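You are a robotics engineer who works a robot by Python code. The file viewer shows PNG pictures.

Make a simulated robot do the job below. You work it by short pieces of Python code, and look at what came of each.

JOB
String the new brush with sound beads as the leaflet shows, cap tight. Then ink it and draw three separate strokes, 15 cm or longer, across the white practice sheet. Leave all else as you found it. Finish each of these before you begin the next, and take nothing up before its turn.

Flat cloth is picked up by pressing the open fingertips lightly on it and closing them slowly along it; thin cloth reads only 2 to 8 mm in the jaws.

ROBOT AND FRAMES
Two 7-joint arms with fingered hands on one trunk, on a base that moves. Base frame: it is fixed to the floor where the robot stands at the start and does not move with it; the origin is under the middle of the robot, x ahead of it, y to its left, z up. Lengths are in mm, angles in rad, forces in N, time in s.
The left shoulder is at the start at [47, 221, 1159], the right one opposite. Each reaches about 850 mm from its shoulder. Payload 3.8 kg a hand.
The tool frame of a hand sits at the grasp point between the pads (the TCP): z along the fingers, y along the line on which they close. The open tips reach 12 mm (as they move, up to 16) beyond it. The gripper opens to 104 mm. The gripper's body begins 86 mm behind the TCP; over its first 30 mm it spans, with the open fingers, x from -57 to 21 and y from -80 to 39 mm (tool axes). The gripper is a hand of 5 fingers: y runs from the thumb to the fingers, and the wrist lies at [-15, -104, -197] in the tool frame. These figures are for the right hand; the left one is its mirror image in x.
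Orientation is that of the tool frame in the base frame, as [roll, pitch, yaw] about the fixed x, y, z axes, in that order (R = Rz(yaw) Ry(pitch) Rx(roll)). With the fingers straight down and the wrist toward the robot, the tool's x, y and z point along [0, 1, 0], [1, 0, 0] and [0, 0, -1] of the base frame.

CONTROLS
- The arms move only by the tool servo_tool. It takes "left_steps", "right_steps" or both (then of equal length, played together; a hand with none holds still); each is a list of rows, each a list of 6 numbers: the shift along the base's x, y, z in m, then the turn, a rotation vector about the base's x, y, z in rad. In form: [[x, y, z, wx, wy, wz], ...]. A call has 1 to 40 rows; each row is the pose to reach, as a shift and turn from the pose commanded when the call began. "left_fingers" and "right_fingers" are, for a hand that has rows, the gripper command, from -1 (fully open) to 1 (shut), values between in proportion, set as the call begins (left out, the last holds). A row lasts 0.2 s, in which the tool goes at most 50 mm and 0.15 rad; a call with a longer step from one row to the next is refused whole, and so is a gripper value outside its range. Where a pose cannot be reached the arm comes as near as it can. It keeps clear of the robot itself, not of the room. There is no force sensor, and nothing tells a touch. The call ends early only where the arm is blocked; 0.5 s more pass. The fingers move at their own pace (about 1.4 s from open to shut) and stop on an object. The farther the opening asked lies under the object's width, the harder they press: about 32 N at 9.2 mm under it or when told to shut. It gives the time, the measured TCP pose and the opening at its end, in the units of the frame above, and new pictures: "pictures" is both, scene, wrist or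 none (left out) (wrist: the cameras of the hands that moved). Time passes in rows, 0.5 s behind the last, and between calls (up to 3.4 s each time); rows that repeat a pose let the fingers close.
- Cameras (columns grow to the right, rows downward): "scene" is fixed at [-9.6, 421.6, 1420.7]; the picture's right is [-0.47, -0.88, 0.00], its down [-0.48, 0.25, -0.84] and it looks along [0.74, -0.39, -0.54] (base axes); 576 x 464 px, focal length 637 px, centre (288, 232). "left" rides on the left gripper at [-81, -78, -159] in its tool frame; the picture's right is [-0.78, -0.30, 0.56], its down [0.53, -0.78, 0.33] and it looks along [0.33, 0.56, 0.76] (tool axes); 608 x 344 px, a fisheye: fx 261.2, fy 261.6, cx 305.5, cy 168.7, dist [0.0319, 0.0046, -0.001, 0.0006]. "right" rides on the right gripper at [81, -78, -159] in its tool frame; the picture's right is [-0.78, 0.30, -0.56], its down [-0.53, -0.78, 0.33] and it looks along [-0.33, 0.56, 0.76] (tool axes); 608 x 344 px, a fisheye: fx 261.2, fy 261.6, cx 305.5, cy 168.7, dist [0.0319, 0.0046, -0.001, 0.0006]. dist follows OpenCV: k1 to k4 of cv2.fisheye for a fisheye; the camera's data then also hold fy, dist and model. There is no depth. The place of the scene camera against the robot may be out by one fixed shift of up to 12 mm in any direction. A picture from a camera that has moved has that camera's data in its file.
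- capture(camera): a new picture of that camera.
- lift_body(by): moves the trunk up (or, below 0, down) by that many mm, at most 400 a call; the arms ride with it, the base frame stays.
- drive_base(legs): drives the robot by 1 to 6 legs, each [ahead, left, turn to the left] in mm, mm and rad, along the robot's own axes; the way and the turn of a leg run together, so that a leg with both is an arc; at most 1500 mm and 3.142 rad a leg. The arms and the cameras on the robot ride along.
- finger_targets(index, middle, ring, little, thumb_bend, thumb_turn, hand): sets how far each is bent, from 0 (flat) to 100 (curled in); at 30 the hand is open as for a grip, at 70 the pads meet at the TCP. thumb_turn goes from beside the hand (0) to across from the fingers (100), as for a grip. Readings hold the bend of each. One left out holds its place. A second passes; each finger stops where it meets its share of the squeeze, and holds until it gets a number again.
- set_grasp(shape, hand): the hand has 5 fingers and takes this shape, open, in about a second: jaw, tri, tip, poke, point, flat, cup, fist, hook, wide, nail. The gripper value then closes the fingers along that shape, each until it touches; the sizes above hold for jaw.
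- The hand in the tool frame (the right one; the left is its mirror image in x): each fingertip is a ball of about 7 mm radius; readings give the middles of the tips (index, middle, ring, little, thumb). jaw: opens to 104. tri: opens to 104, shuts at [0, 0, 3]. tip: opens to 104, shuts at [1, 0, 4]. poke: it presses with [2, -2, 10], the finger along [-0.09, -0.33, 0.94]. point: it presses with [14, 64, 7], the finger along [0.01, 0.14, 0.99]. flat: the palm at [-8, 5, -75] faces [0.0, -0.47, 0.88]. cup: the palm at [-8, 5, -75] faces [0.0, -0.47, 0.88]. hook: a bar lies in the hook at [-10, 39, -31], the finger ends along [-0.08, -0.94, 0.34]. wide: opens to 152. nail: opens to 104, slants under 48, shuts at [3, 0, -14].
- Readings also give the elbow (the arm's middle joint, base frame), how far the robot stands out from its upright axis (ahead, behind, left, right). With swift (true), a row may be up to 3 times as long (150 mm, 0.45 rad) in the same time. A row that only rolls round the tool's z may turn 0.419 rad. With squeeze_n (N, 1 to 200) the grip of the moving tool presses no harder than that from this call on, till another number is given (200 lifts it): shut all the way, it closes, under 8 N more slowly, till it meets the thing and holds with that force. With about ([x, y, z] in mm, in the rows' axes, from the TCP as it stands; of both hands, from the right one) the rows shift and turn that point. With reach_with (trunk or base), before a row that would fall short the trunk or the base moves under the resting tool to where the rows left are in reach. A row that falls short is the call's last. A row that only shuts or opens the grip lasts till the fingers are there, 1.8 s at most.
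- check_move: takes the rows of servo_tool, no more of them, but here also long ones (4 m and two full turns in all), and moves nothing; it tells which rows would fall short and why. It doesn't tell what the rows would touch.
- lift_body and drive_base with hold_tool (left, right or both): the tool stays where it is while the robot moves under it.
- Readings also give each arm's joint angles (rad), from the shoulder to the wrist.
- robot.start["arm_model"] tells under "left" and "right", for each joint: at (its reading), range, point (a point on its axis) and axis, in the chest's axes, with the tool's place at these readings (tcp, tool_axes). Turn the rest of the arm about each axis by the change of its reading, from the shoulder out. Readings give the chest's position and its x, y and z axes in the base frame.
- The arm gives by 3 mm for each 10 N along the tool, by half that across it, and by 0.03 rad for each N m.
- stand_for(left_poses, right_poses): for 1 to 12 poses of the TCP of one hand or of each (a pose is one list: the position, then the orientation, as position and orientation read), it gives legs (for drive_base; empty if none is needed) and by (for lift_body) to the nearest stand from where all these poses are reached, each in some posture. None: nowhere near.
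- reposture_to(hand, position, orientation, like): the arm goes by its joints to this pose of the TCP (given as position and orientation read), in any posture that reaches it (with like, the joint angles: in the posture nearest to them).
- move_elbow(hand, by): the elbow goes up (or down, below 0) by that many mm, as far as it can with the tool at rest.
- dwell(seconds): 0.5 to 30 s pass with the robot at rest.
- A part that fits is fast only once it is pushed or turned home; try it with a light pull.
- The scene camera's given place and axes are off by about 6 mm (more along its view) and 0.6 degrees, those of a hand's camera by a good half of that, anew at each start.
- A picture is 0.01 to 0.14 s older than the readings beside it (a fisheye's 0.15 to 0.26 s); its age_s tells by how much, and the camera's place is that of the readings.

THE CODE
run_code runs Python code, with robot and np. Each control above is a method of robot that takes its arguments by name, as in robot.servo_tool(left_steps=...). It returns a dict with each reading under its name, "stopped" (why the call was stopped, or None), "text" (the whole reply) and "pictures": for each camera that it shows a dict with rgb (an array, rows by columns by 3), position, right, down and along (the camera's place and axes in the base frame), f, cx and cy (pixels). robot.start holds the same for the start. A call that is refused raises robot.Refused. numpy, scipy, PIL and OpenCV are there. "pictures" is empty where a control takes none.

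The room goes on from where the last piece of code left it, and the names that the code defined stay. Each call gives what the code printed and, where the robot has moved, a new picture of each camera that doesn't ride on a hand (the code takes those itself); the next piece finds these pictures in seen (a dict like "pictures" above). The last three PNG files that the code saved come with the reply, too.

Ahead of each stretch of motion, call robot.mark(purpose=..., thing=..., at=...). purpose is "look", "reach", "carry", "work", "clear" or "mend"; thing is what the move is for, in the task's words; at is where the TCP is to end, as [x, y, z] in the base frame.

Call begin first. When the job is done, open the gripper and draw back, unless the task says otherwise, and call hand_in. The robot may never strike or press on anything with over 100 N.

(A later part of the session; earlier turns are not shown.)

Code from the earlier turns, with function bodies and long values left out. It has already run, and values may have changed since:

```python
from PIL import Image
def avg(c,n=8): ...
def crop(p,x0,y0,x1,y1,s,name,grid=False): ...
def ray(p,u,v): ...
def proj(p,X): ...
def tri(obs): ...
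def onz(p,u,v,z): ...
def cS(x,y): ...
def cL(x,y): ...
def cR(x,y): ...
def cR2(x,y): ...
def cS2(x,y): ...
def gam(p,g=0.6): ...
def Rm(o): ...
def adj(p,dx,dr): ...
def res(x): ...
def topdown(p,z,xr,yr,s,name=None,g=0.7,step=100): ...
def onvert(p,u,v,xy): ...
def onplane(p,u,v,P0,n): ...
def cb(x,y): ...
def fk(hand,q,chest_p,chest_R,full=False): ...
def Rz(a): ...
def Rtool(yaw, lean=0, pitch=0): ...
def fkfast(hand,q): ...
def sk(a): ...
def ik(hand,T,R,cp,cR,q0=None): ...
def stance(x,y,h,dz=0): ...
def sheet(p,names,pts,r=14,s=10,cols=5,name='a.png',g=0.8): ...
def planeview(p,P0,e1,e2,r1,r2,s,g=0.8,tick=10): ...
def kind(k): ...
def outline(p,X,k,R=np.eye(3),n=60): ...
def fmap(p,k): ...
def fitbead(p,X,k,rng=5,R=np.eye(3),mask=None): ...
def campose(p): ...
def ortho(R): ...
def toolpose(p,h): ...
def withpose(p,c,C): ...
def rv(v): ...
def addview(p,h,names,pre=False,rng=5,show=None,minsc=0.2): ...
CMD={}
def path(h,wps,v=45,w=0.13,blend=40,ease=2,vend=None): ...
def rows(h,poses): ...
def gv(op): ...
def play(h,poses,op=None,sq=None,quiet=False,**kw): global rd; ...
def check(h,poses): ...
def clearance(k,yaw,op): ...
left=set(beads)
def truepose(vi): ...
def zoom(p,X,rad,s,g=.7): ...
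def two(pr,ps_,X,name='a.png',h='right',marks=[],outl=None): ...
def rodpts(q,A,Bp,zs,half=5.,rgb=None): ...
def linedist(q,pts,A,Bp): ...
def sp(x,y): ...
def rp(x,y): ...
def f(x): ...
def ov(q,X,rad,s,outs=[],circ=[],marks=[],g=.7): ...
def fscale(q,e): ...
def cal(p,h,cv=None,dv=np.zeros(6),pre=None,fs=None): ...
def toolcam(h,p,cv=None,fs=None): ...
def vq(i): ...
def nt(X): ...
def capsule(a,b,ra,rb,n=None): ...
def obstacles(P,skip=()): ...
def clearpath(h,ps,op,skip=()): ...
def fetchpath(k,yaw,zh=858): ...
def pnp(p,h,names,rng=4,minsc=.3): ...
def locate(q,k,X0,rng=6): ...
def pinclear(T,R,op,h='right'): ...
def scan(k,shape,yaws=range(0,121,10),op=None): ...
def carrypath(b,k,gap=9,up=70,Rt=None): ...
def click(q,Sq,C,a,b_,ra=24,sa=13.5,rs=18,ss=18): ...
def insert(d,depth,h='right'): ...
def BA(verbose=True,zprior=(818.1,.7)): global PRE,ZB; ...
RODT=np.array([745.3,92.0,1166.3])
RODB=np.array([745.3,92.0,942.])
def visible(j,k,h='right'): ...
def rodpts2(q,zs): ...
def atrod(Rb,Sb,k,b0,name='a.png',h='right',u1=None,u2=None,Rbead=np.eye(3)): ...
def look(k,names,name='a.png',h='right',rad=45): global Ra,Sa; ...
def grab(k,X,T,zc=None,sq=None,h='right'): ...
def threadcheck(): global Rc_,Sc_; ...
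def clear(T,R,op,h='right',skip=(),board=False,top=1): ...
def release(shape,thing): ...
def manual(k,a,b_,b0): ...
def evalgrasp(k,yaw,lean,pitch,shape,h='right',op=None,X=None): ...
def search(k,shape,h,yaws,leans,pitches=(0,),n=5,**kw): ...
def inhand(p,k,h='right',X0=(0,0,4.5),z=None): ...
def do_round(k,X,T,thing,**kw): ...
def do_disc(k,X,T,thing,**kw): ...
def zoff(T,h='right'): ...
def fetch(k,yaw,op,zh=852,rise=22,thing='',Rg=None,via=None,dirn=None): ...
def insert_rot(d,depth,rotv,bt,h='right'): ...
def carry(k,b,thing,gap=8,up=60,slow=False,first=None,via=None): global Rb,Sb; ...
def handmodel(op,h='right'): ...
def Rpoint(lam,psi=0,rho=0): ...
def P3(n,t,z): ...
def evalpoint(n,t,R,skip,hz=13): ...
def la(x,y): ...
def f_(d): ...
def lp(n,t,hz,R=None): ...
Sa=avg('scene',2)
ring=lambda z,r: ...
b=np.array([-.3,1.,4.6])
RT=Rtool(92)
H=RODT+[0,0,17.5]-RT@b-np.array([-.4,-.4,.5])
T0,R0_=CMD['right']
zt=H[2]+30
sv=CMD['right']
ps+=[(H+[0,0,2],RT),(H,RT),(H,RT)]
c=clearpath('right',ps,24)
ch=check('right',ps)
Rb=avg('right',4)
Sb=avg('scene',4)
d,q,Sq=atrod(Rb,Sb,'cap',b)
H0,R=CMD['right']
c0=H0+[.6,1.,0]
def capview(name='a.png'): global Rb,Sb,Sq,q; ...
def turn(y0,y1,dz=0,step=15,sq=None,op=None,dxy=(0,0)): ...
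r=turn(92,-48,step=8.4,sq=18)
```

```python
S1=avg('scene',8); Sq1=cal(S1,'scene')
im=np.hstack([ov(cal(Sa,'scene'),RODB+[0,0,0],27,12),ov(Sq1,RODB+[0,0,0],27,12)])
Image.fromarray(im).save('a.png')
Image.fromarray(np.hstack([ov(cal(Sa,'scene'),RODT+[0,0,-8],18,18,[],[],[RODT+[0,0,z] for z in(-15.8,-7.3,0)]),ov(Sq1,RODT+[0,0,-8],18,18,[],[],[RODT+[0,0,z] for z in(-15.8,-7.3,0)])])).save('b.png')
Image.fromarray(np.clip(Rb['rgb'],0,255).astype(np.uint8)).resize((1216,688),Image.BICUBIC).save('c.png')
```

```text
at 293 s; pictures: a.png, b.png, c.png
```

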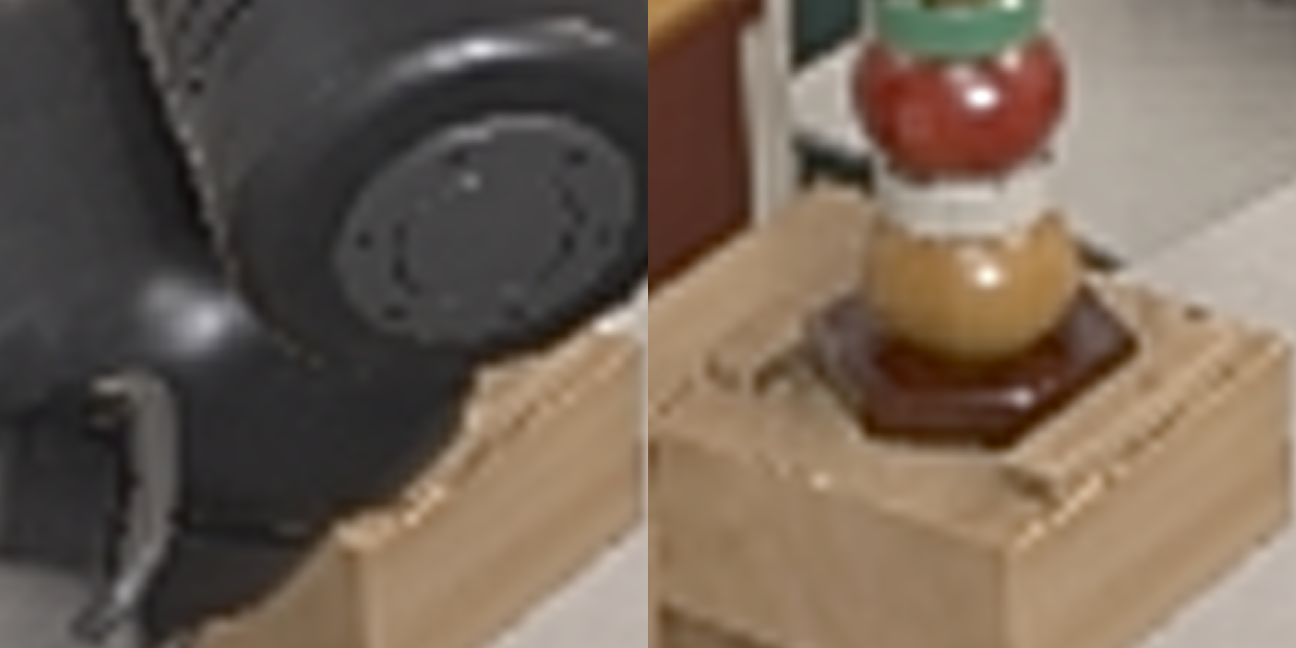

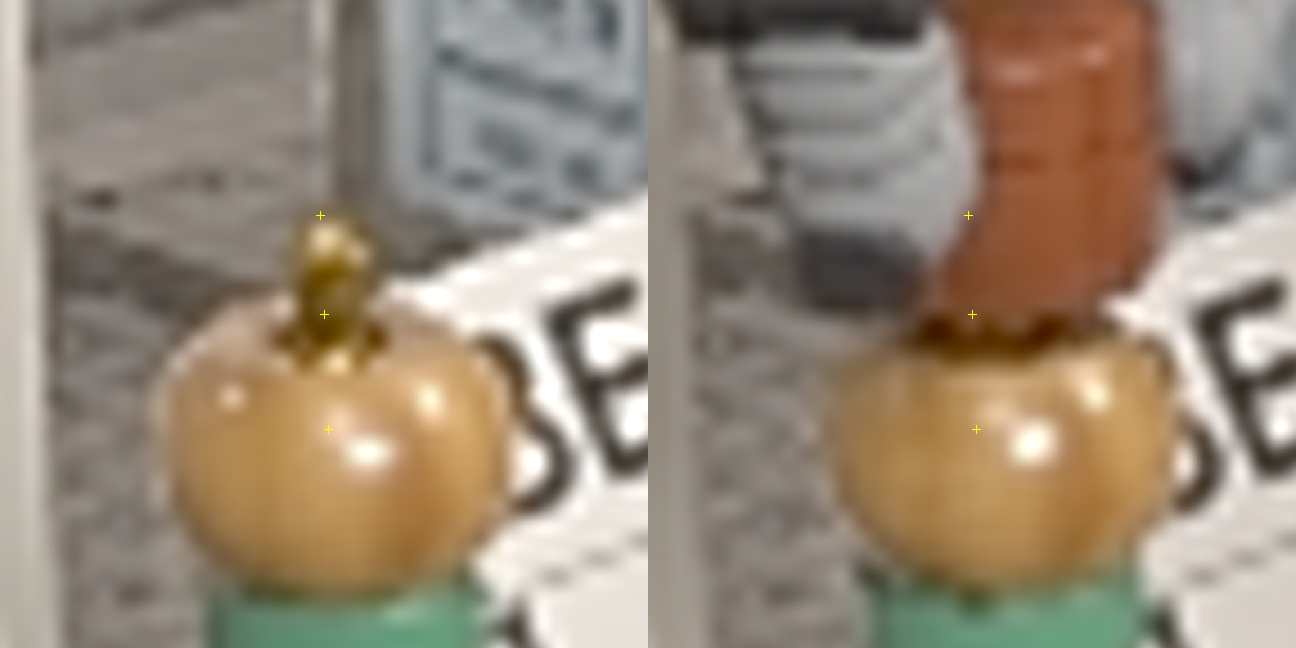

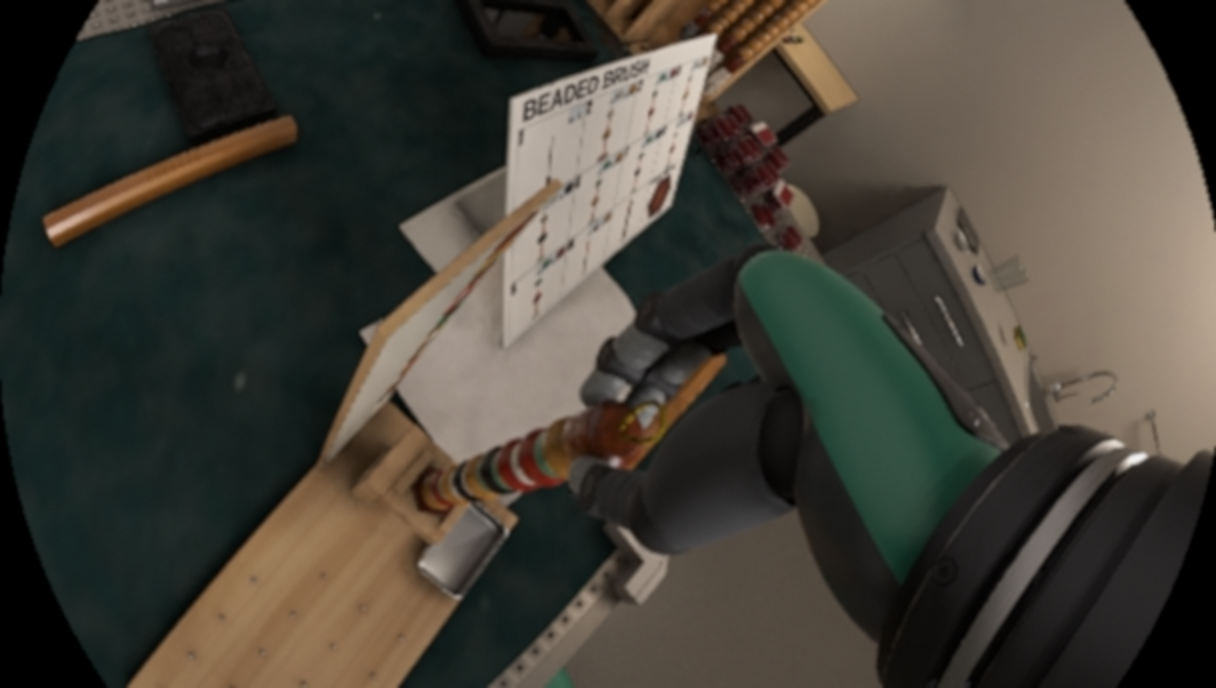

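```python
RV1=Rb
T0,R=CMD['right']
play('right',[(T0+[0,0,2.5],R)],op=42)
turn(-48,92,step=16)
capview('b.png')
```

```text
t=293.2 rows=1 pos=[ 747.7   90.5 1178.3] err=[ 1.66 -1.89  1.9 ] rot=[ 3.93 -0.5  -2.03] open=22.2 tips=[9.0, 17.3, 4.0],[0.1, -19.3, 3.1] stopped=None
t=296.1 rows=12 pos=[ 746.5   92.3 1176. ] err=[ 0.46 -0.09 -0.4 ] rot=[ 3.66 -1.86  4.69] open=42.2 tips=[9.1, 27.5, 4.6],[-0.2, -29.3, 2.7] stopped=None
at 296 s; pictures: scene, b.png
```

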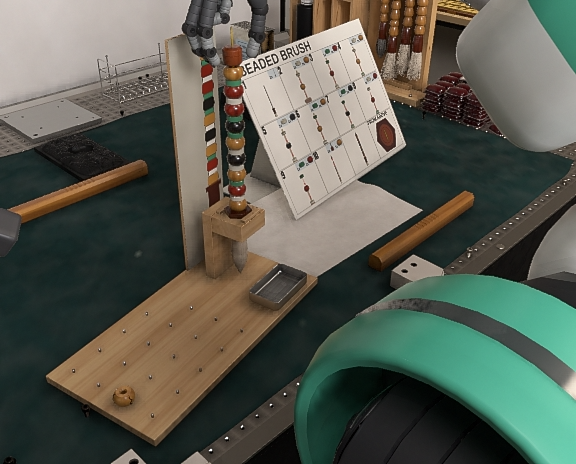

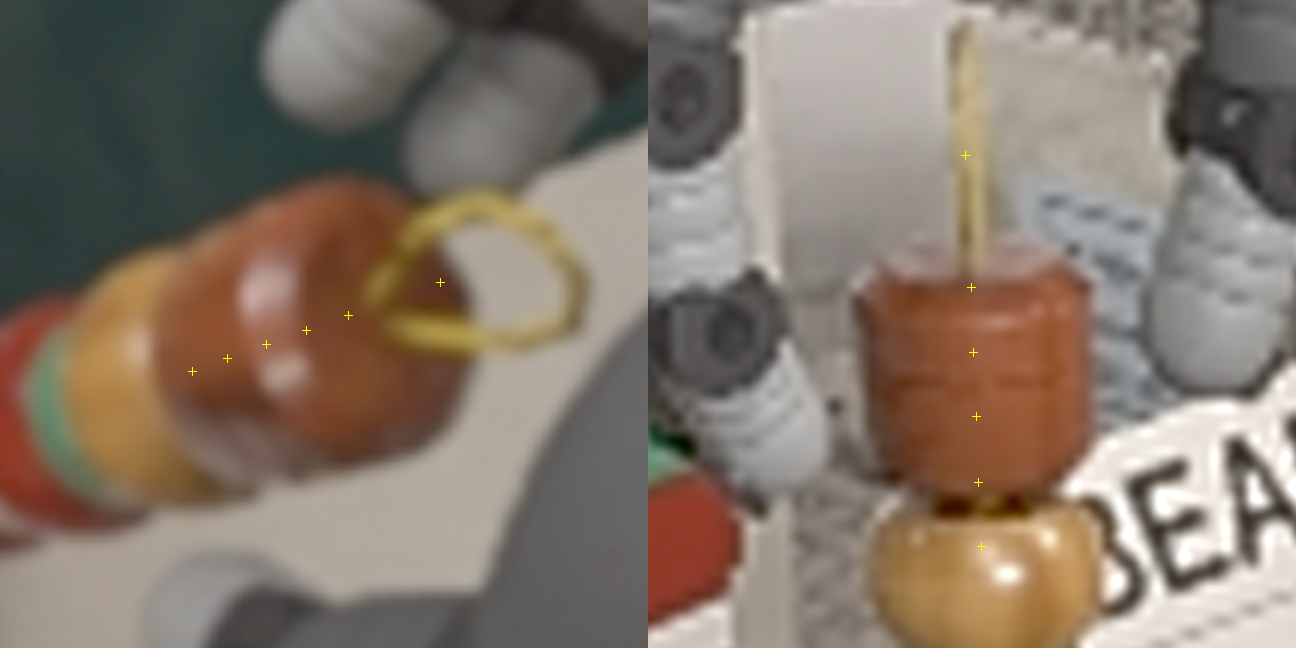

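```python
T0,R=CMD['right']
play('right',[(T0,R)],op=0,sq=18)
r=turn(92,-48,dz=-1.5,step=11); print(r['right_fingertips'])
capview('b.png')
```

```text
t=297.6 rows=1 pos=[ 746.5   92.4 1176.4] err=[0.46 0.01 0.  ] rot=[ 2.66 -1.91  0.69] open=21.1 tips=[9.7, 17.2, 2.8],[0.5, -21.0, 2.8] stopped=None
t=301.5 rows=16 pos=[ 745.7   91.4 1176.5] err=[-0.34 -0.99  1.6 ] rot=[ 0.08 -3.96 -2.04] open=18.5 tips=[7.8, 14.9, 4.5],[-0.4, -18.3, 2.8] stopped=None
[[7.8, 14.9, 4.5], [-8.9, 13.5, 3.0], [-25.3, -4.0, -66.3], [-37.4, -5.5, -70.6], [-0.4, -18.3, 2.8]]
at 302 s; pictures: scene, b.png
```

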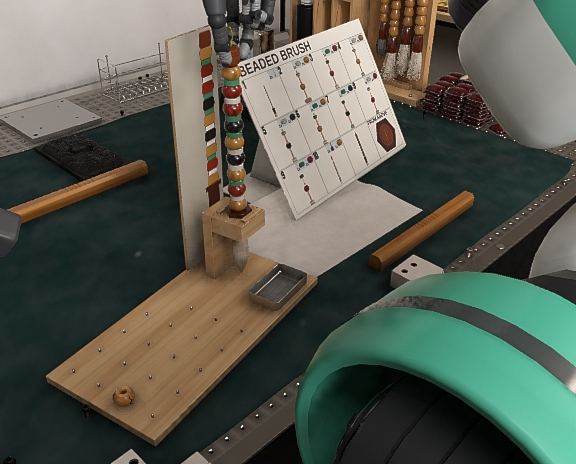

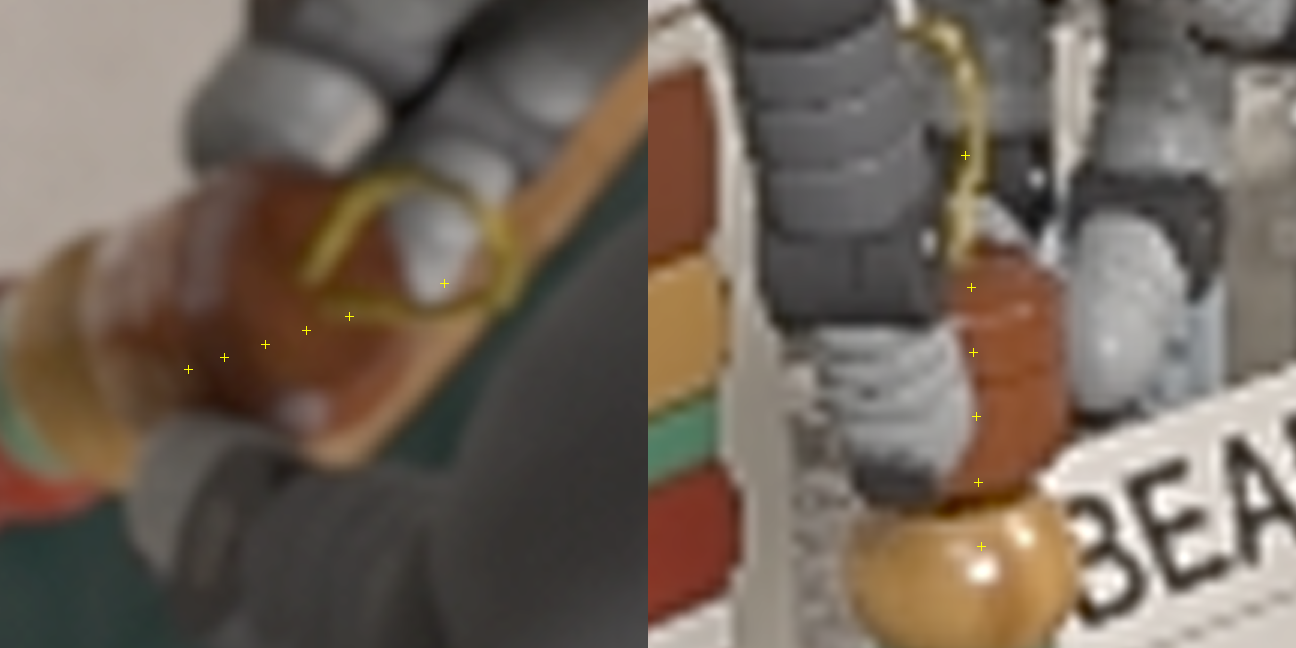

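```python
T0,R=CMD['right']
play('right',[(T0+[0,0,1.],R)],op=42)
turn(-48,92,step=16)
capview('b.png')
```

```text
t=303.2 rows=1 pos=[ 747.8   91.7 1176.4] err=[ 1.76 -0.69  0.5 ] rot=[ 1.56 -2.63 -2.04] open=42.1 tips=[9.2, 28.5, 4.6],[0.4, -29.3, 2.3] stopped=None
t=305.8 rows=12 pos=[ 747.5   91.5 1176.1] err=[ 1.46 -0.89  0.2 ] rot=[5.51 2.21 5.68] open=42.2 tips=[9.2, 28.5, 4.6],[0.4, -29.3, 2.3] stopped=None
at 306 s; pictures: scene, b.png
```

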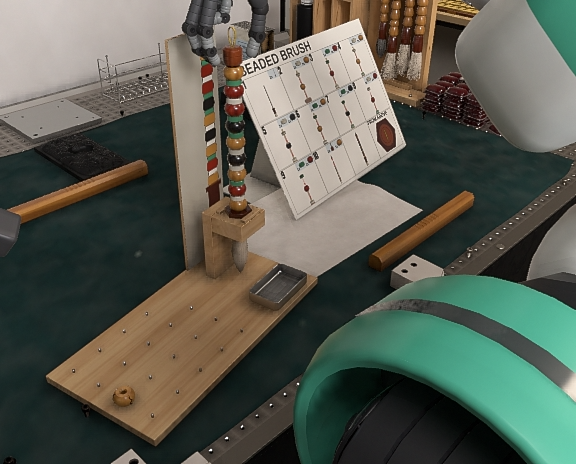

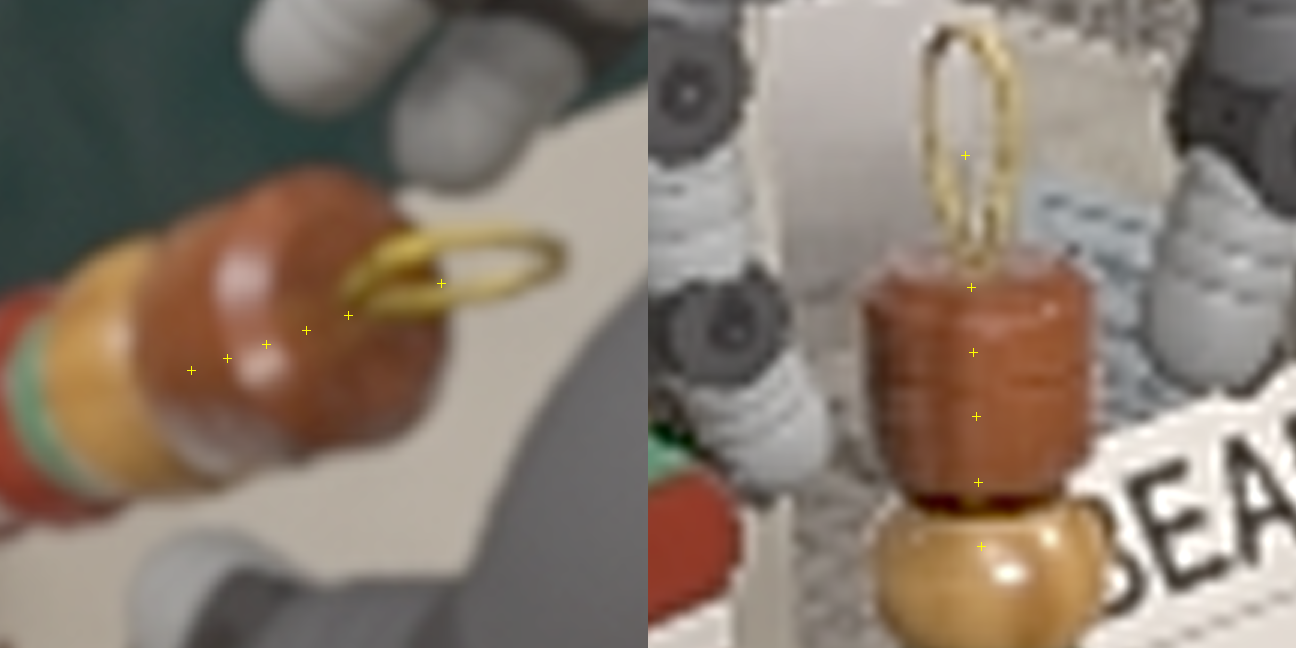

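```python
T0,R=CMD['right']
play('right',[(T0,R)],op=0,sq=18)
r=turn(92,-60,dz=-1.,step=12); print(r['right_fingertips'])
capview('b.png'); Image.fromarray(ov(Sq,RODB,27,12)).save('a.png')
```

```text
t=307.4 rows=1 pos=[ 747.5   91.3 1176. ] err=[ 1.46 -1.09  0.1 ] rot=[2.52 2.09 2.68] open=19.7 tips=[9.1, 14.9, 3.9],[-0.2, -19.1, 2.5] stopped=None
t=311.2 rows=16 pos=[ 748.3   90.6 1175.5] err=[ 2.26 -1.79  0.6 ] rot=[ 4.48  1.43 -0.6 ] open=16.9 tips=[9.1, 14.9, 3.9],[0.1, -17.2, 3.6] stopped=None
[[9.1, 14.9, 3.9], [-8.7, 13.6, 3.3], [-24.9, -3.9, -65.7], [-37.8, -6.0, -70.4], [0.1, -17.2, 3.6]]
at 311 s; pictures: scene, b.png, a.png
```

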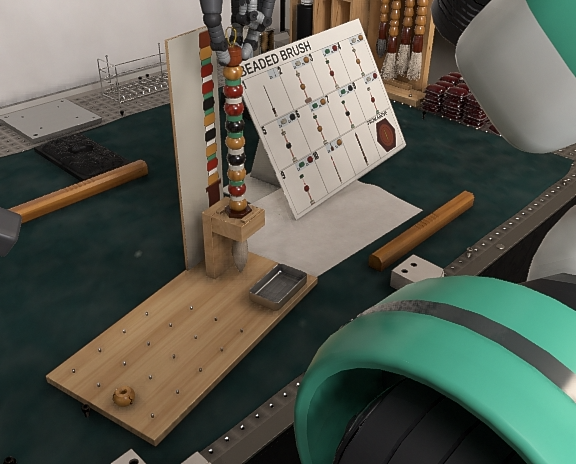

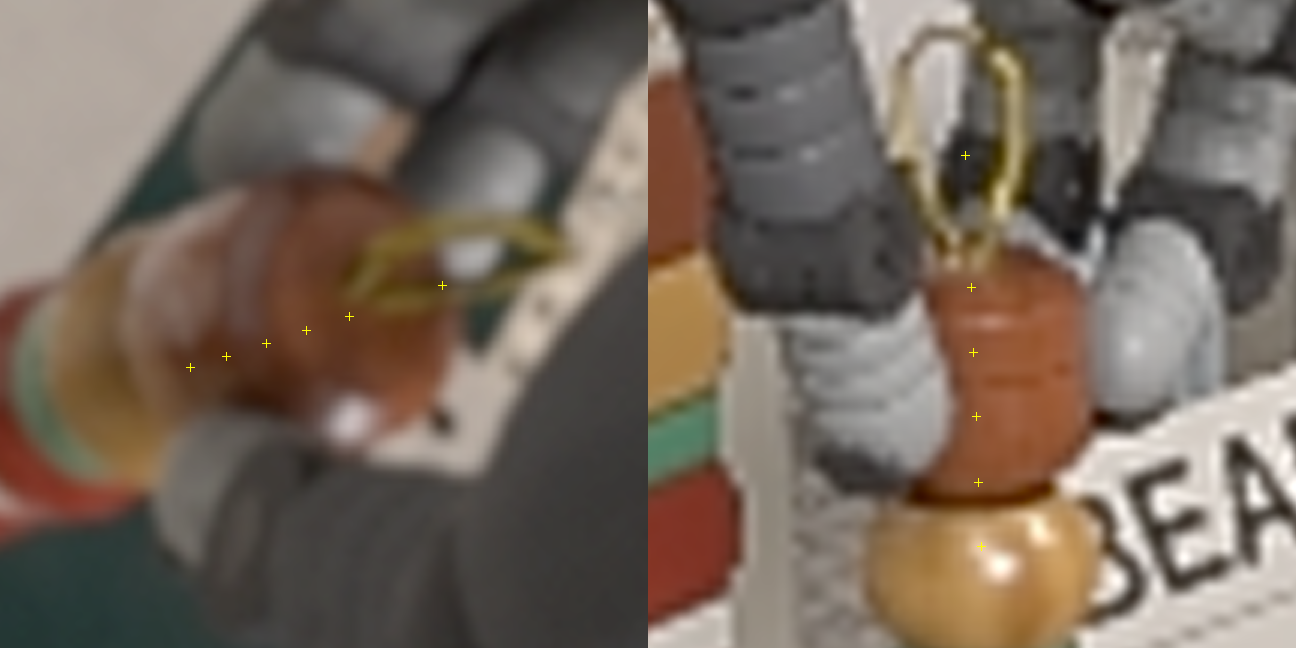

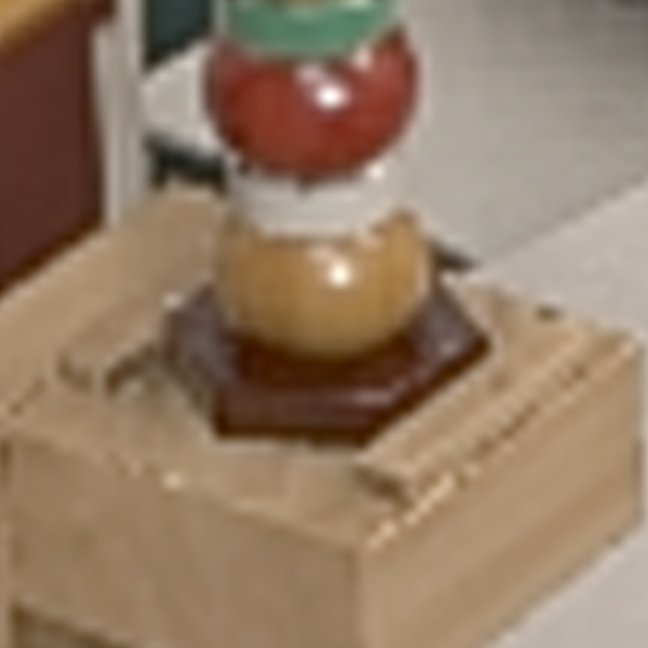

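```python
def stroke(y_from,y0,y1,sq,step=12,dz=-1.):
    T0,R=CMD['right']
    play('right',[(T0+[0,0,.5],R)],op=42,quiet=True)
    turn(y_from,y0,step=16)
    play('right',[tuple(CMD['right'])],op=0,sq=sq)
    capview('a.png')
    r=turn(y0,y1,dz=dz,step=step); print(r['right_fingertips'])
    capview('b.png'); Image.fromarray(ov(Sq,RODB,27,12)).save('c.png')
stroke(-60,98,-60,18)
```

```text
t=315.9 rows=13 pos=[ 748.    91.8 1177.4] err=[ 1.96 -0.59  2.  ] rot=[ 1.72 -0.76  4.97] open=43.2 tips=[8.8, 27.9, 3.4],[-0.1, -29.3, 4.0] stopped=None
t=317.5 rows=1 pos=[ 748.    91.7 1177.7] err=[ 1.96 -0.69  2.3 ] rot=[-0.59 -0.08  0.97] open=19.7 tips=[9.3, 16.8, 4.1],[-0.2, -18.0, 2.9] stopped=None
t=321.2 rows=17 pos=[ 746.5   91.1 1175.6] err=[ 0.46 -1.29  1.2 ] rot=[ 0.25 -5.63 -1.61] open=17.5 tips=[9.0, 16.0, 3.4],[0.3, -16.9, 2.9] stopped=None
[[9.0, 16.0, 3.4], [-9.5, 13.7, 3.0], [-24.8, -4.7, -65.9], [-36.9, -5.2, -69.7], [0.3, -16.9, 2.9]]
at 321 s; pictures: scene, a.png, b.png, c.png
```

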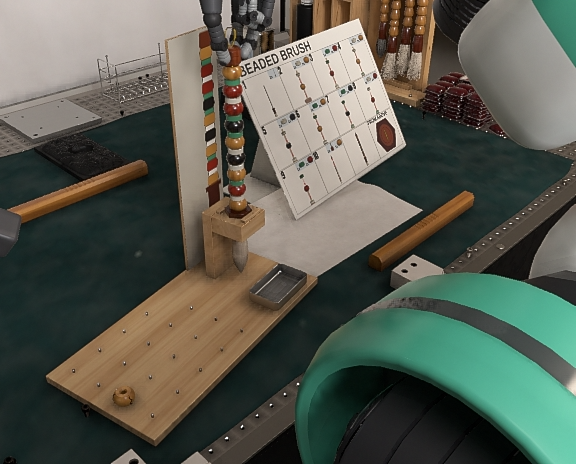

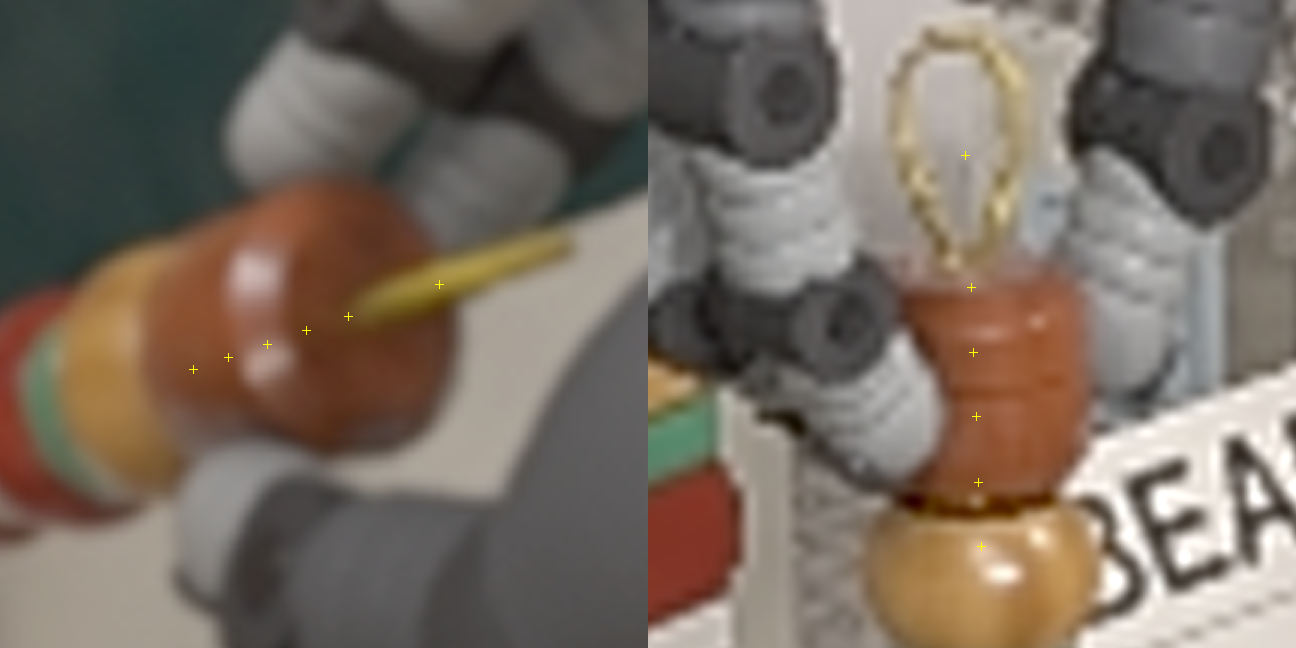

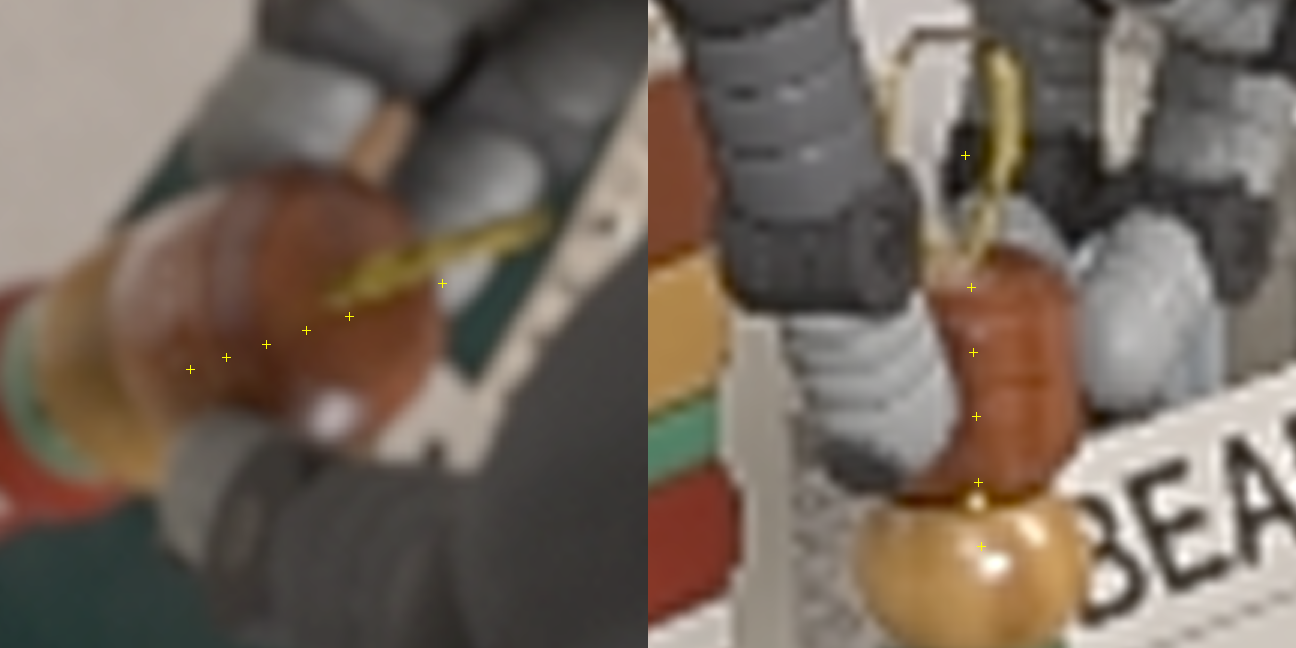

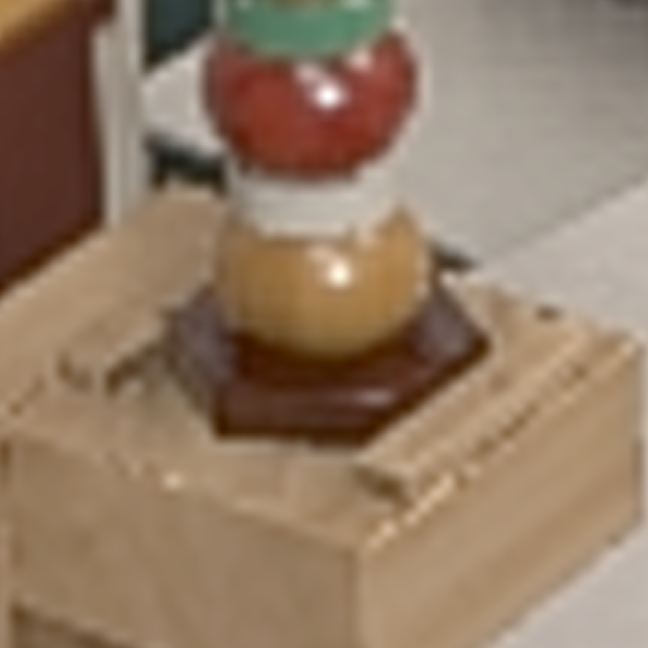

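```python
stroke(-60,98,-60,18,dz=-.8)
```

```text
t=325.8 rows=13 pos=[ 747.8   91.3 1175.4] err=[ 1.76 -1.09  0.5 ] rot=[3.56 0.51 4.97] open=41.8 tips=[8.9, 27.6, 3.6],[0.0, -29.4, 2.7] stopped=None
t=327.7 rows=1 pos=[ 747.8   91.2 1175.6] err=[ 1.76 -1.19  0.7 ] rot=[1.58 0.22 1.97] open=16.1 tips=[8.7, 14.5, 3.3],[0.6, -18.2, 2.6] stopped=None
t=331.7 rows=17 pos=[ 748.    91.4 1173. ] err=[ 1.96 -0.99 -1.1 ] rot=[ 2.38 -0.94 -1.6 ] open=15.2 tips=[9.4, 13.7, 3.7],[-0.6, -17.7, 3.3] stopped=None
[[9.4, 13.7, 3.7], [-8.7, 12.9, 4.2], [-25.9, -5.0, -64.1], [-38.2, -5.8, -71.1], [-0.6, -17.7, 3.3]]
at 332 s; pictures: scene, a.png, b.png, c.png
```

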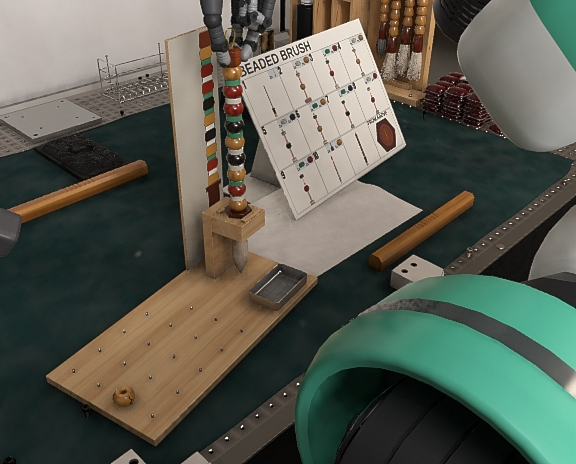

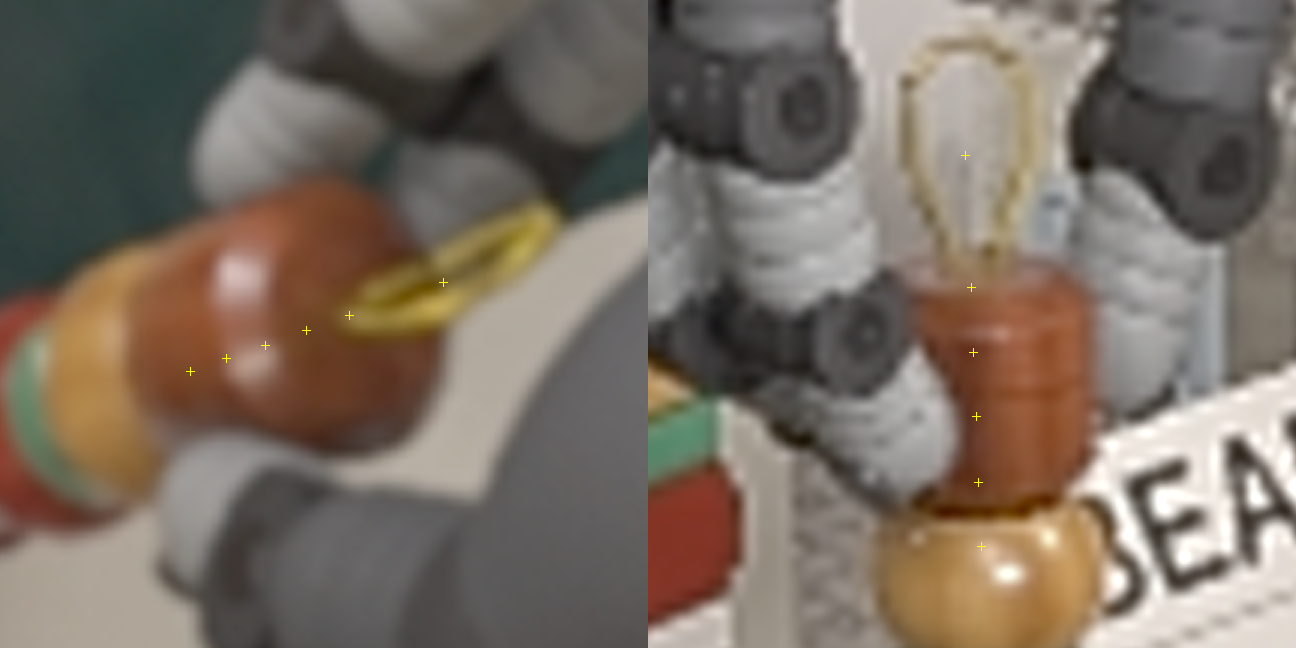

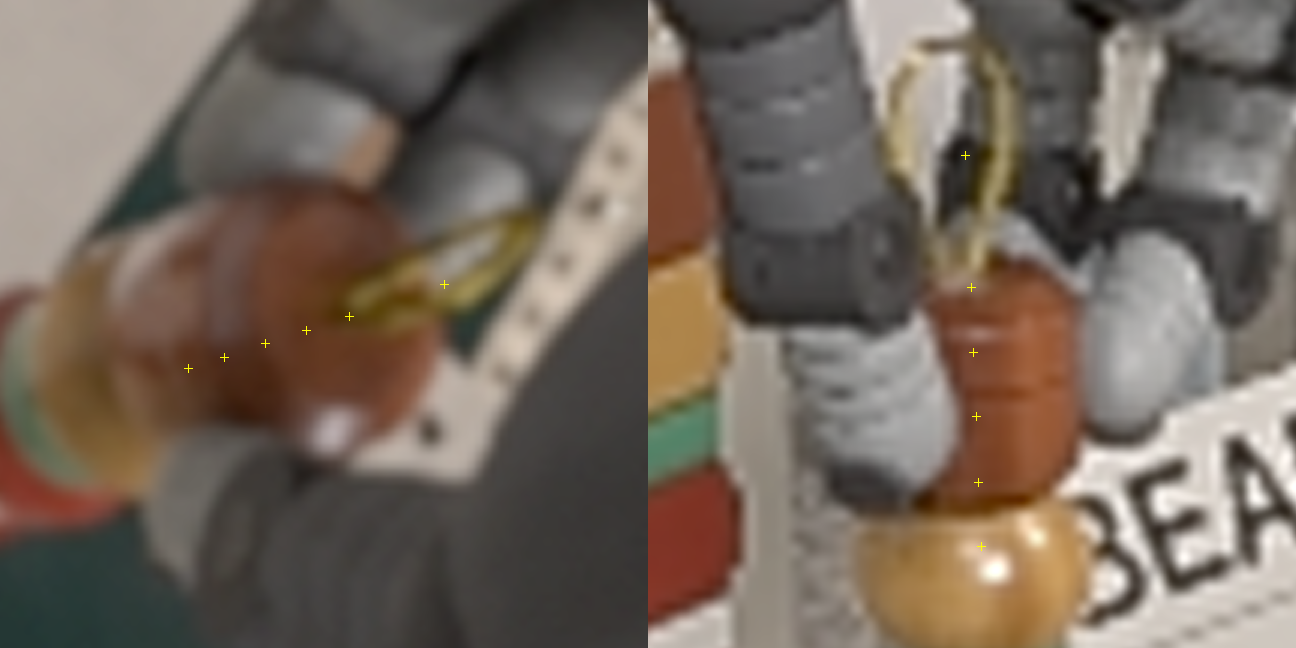

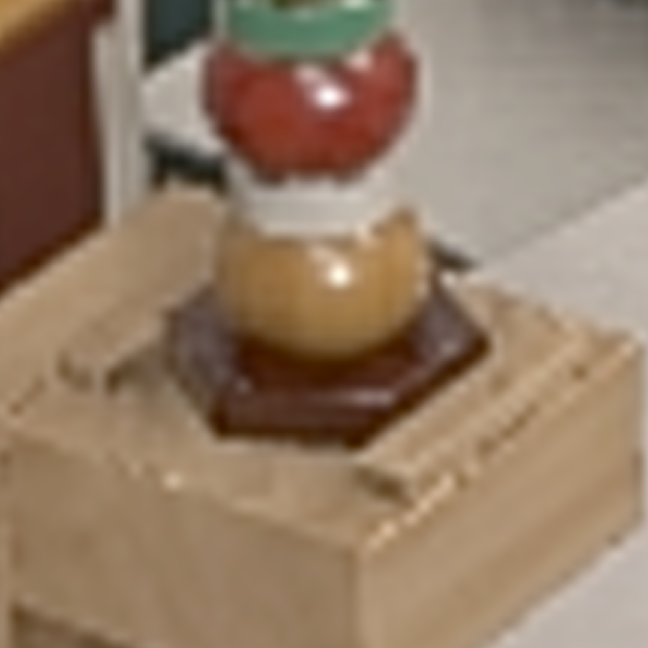

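```python
def stroke(y_from,y0,y1,sq,step=12,dz=-.5,z=1175.3):
    T0,R=CMD['right']
    play('right',[(np.r_[T0[:2],z],R)],op=42,quiet=True)
    turn(y_from,y0,step=16)
    play('right',[tuple(CMD['right'])],op=0,sq=sq)
    capview('a.png')
    r=turn(y0,y1,dz=dz,step=step); print(r['right_fingertips'])
    capview('b.png'); Image.fromarray(ov(Sq,RODB,27,12)).save('c.png')
stroke(-60,98,-60,18,step=11)
```

```text
t=335.6 rows=13 pos=[ 747.5   92.4 1175.8] err=[1.46 0.01 0.5 ] rot=[ 4.27  2.62 -0.04] open=40.5 tips=[9.8, 28.1, 3.5],[0.3, -28.6, 2.6] stopped=None
t=336.9 rows=1 pos=[ 747.9   92.4 1175.3] err=[1.86 0.01 0.  ] rot=[ 3.7  -0.5  -5.03] open=17.5 tips=[9.7, 15.3, 3.7],[-0.4, -17.3, 3.6] stopped=None
t=340.7 rows=18 pos=[ 748.7   91.  1175.3] err=[ 2.66 -1.39  0.5 ] rot=[ 4.98  0.55 -5.59] open=14.4 tips=[10.0, 15.3, 4.4],[0.2, -16.8, 3.2] stopped=None
[[10.0, 15.3, 4.4], [-8.4, 13.8, 3.0], [-24.8, -5.2, -64.4], [-36.0, -5.7, -70.3], [0.2, -16.8, 3.2]]
at 341 s; pictures: scene, a.png, b.png, c.png
```

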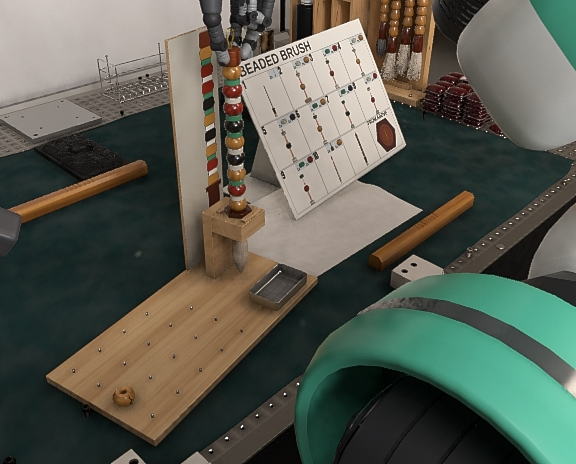

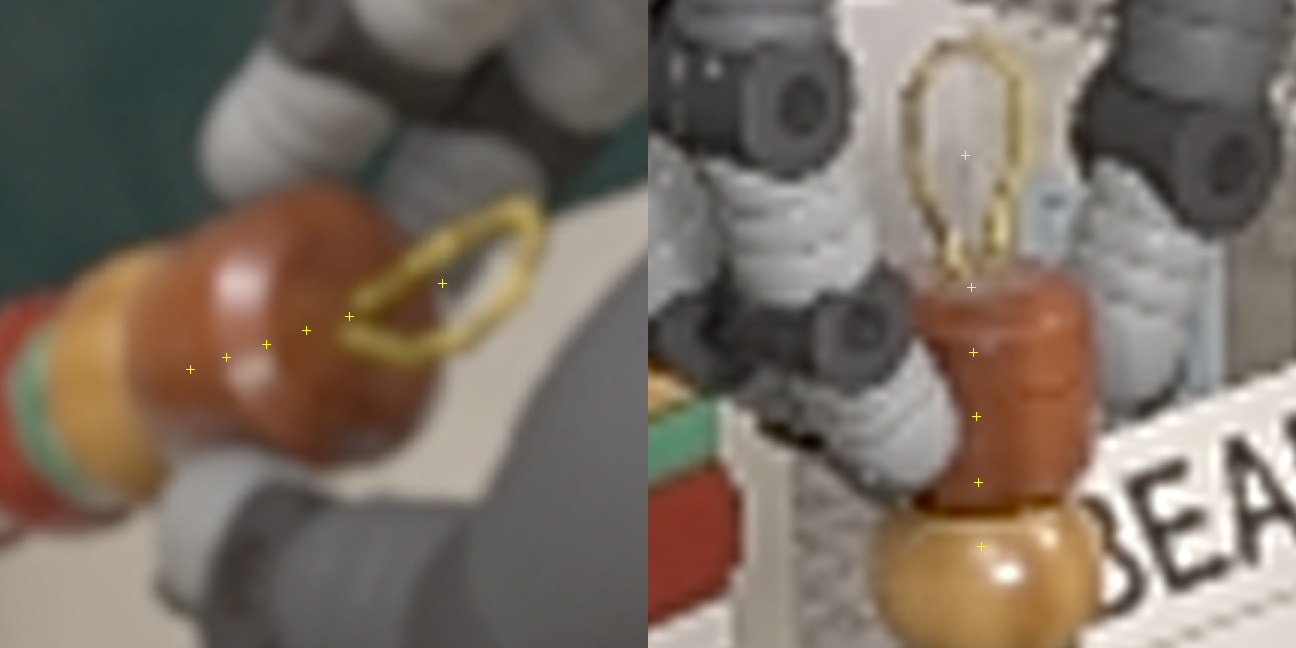

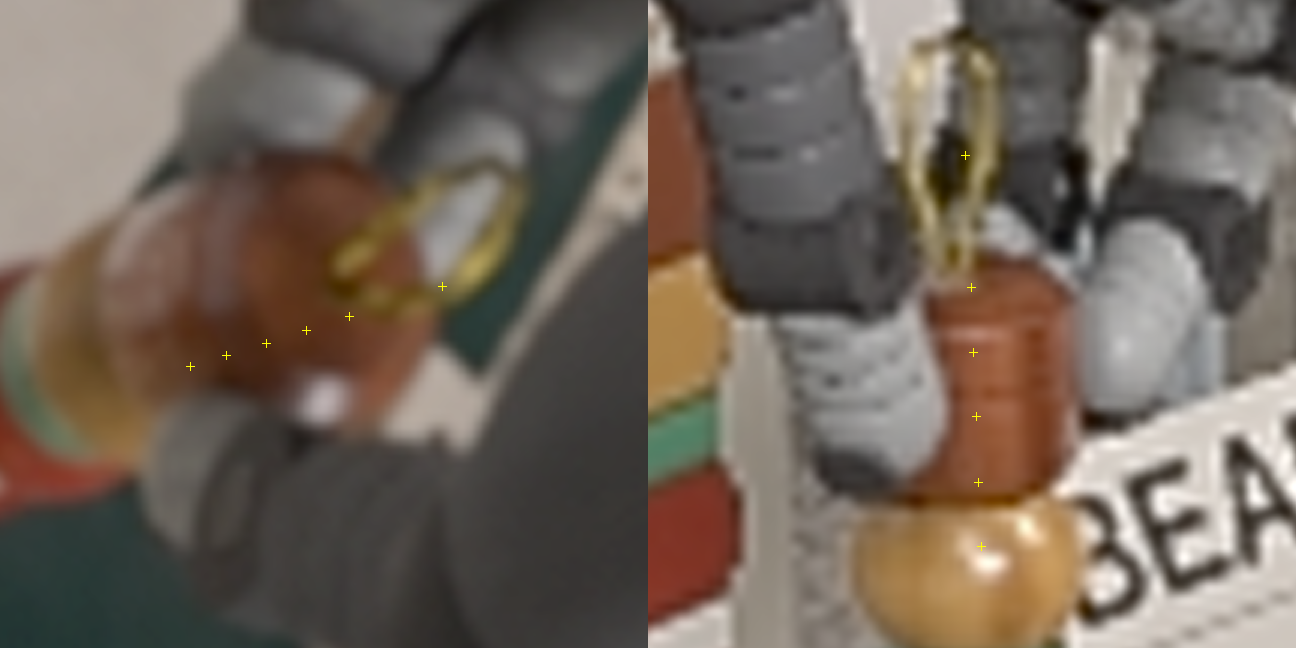

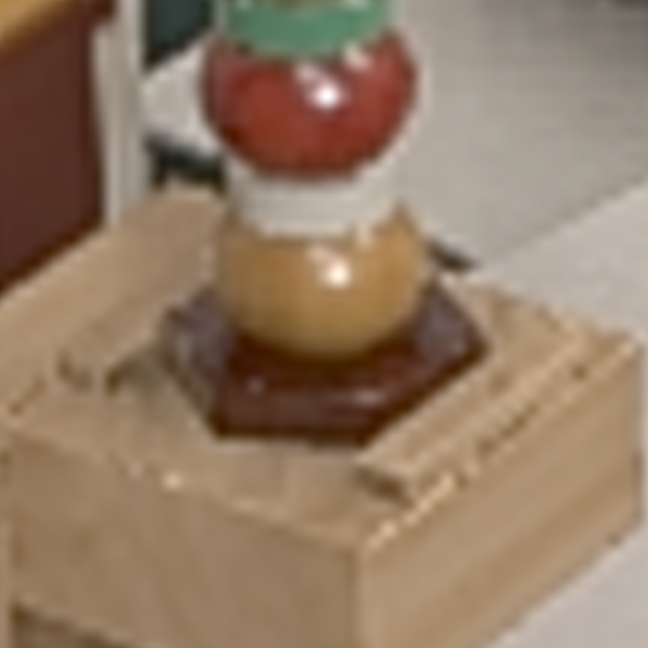

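```python
stroke(-60,98,-60,18,step=11,z=1175.)
```

```text
t=345.4 rows=13 pos=[ 746.8   92.3 1174.7] err=[ 0.76 -0.09 -0.3 ] rot=[ 5.82 -1.18  5.97] open=42.0 tips=[8.5, 28.2, 4.2],[-0.1, -29.1, 2.9] stopped=None
t=347.0 rows=1 pos=[ 748.3   92.3 1172.9] err=[ 2.26 -0.09 -2.1 ] rot=[ 3.84 -1.47  3.97] open=19.5 tips=[8.3, 15.0, 4.3],[-0.7, -18.9, 1.8] stopped=None
t=351.0 rows=18 pos=[ 747.5   92.  1175. ] err=[ 1.46 -0.39  0.5 ] rot=[ 4.85  2.79 -2.6 ] open=16.4 tips=[8.9, 13.7, 4.8],[0.1, -18.4, 3.4] stopped=None
[[8.9, 13.7, 4.8], [-9.8, 14.1, 4.4], [-25.6, -4.2, -66.0], [-37.0, -4.2, -71.3], [0.1, -18.4, 3.4]]
at 351 s; pictures: scene, a.png, b.png, c.png
```

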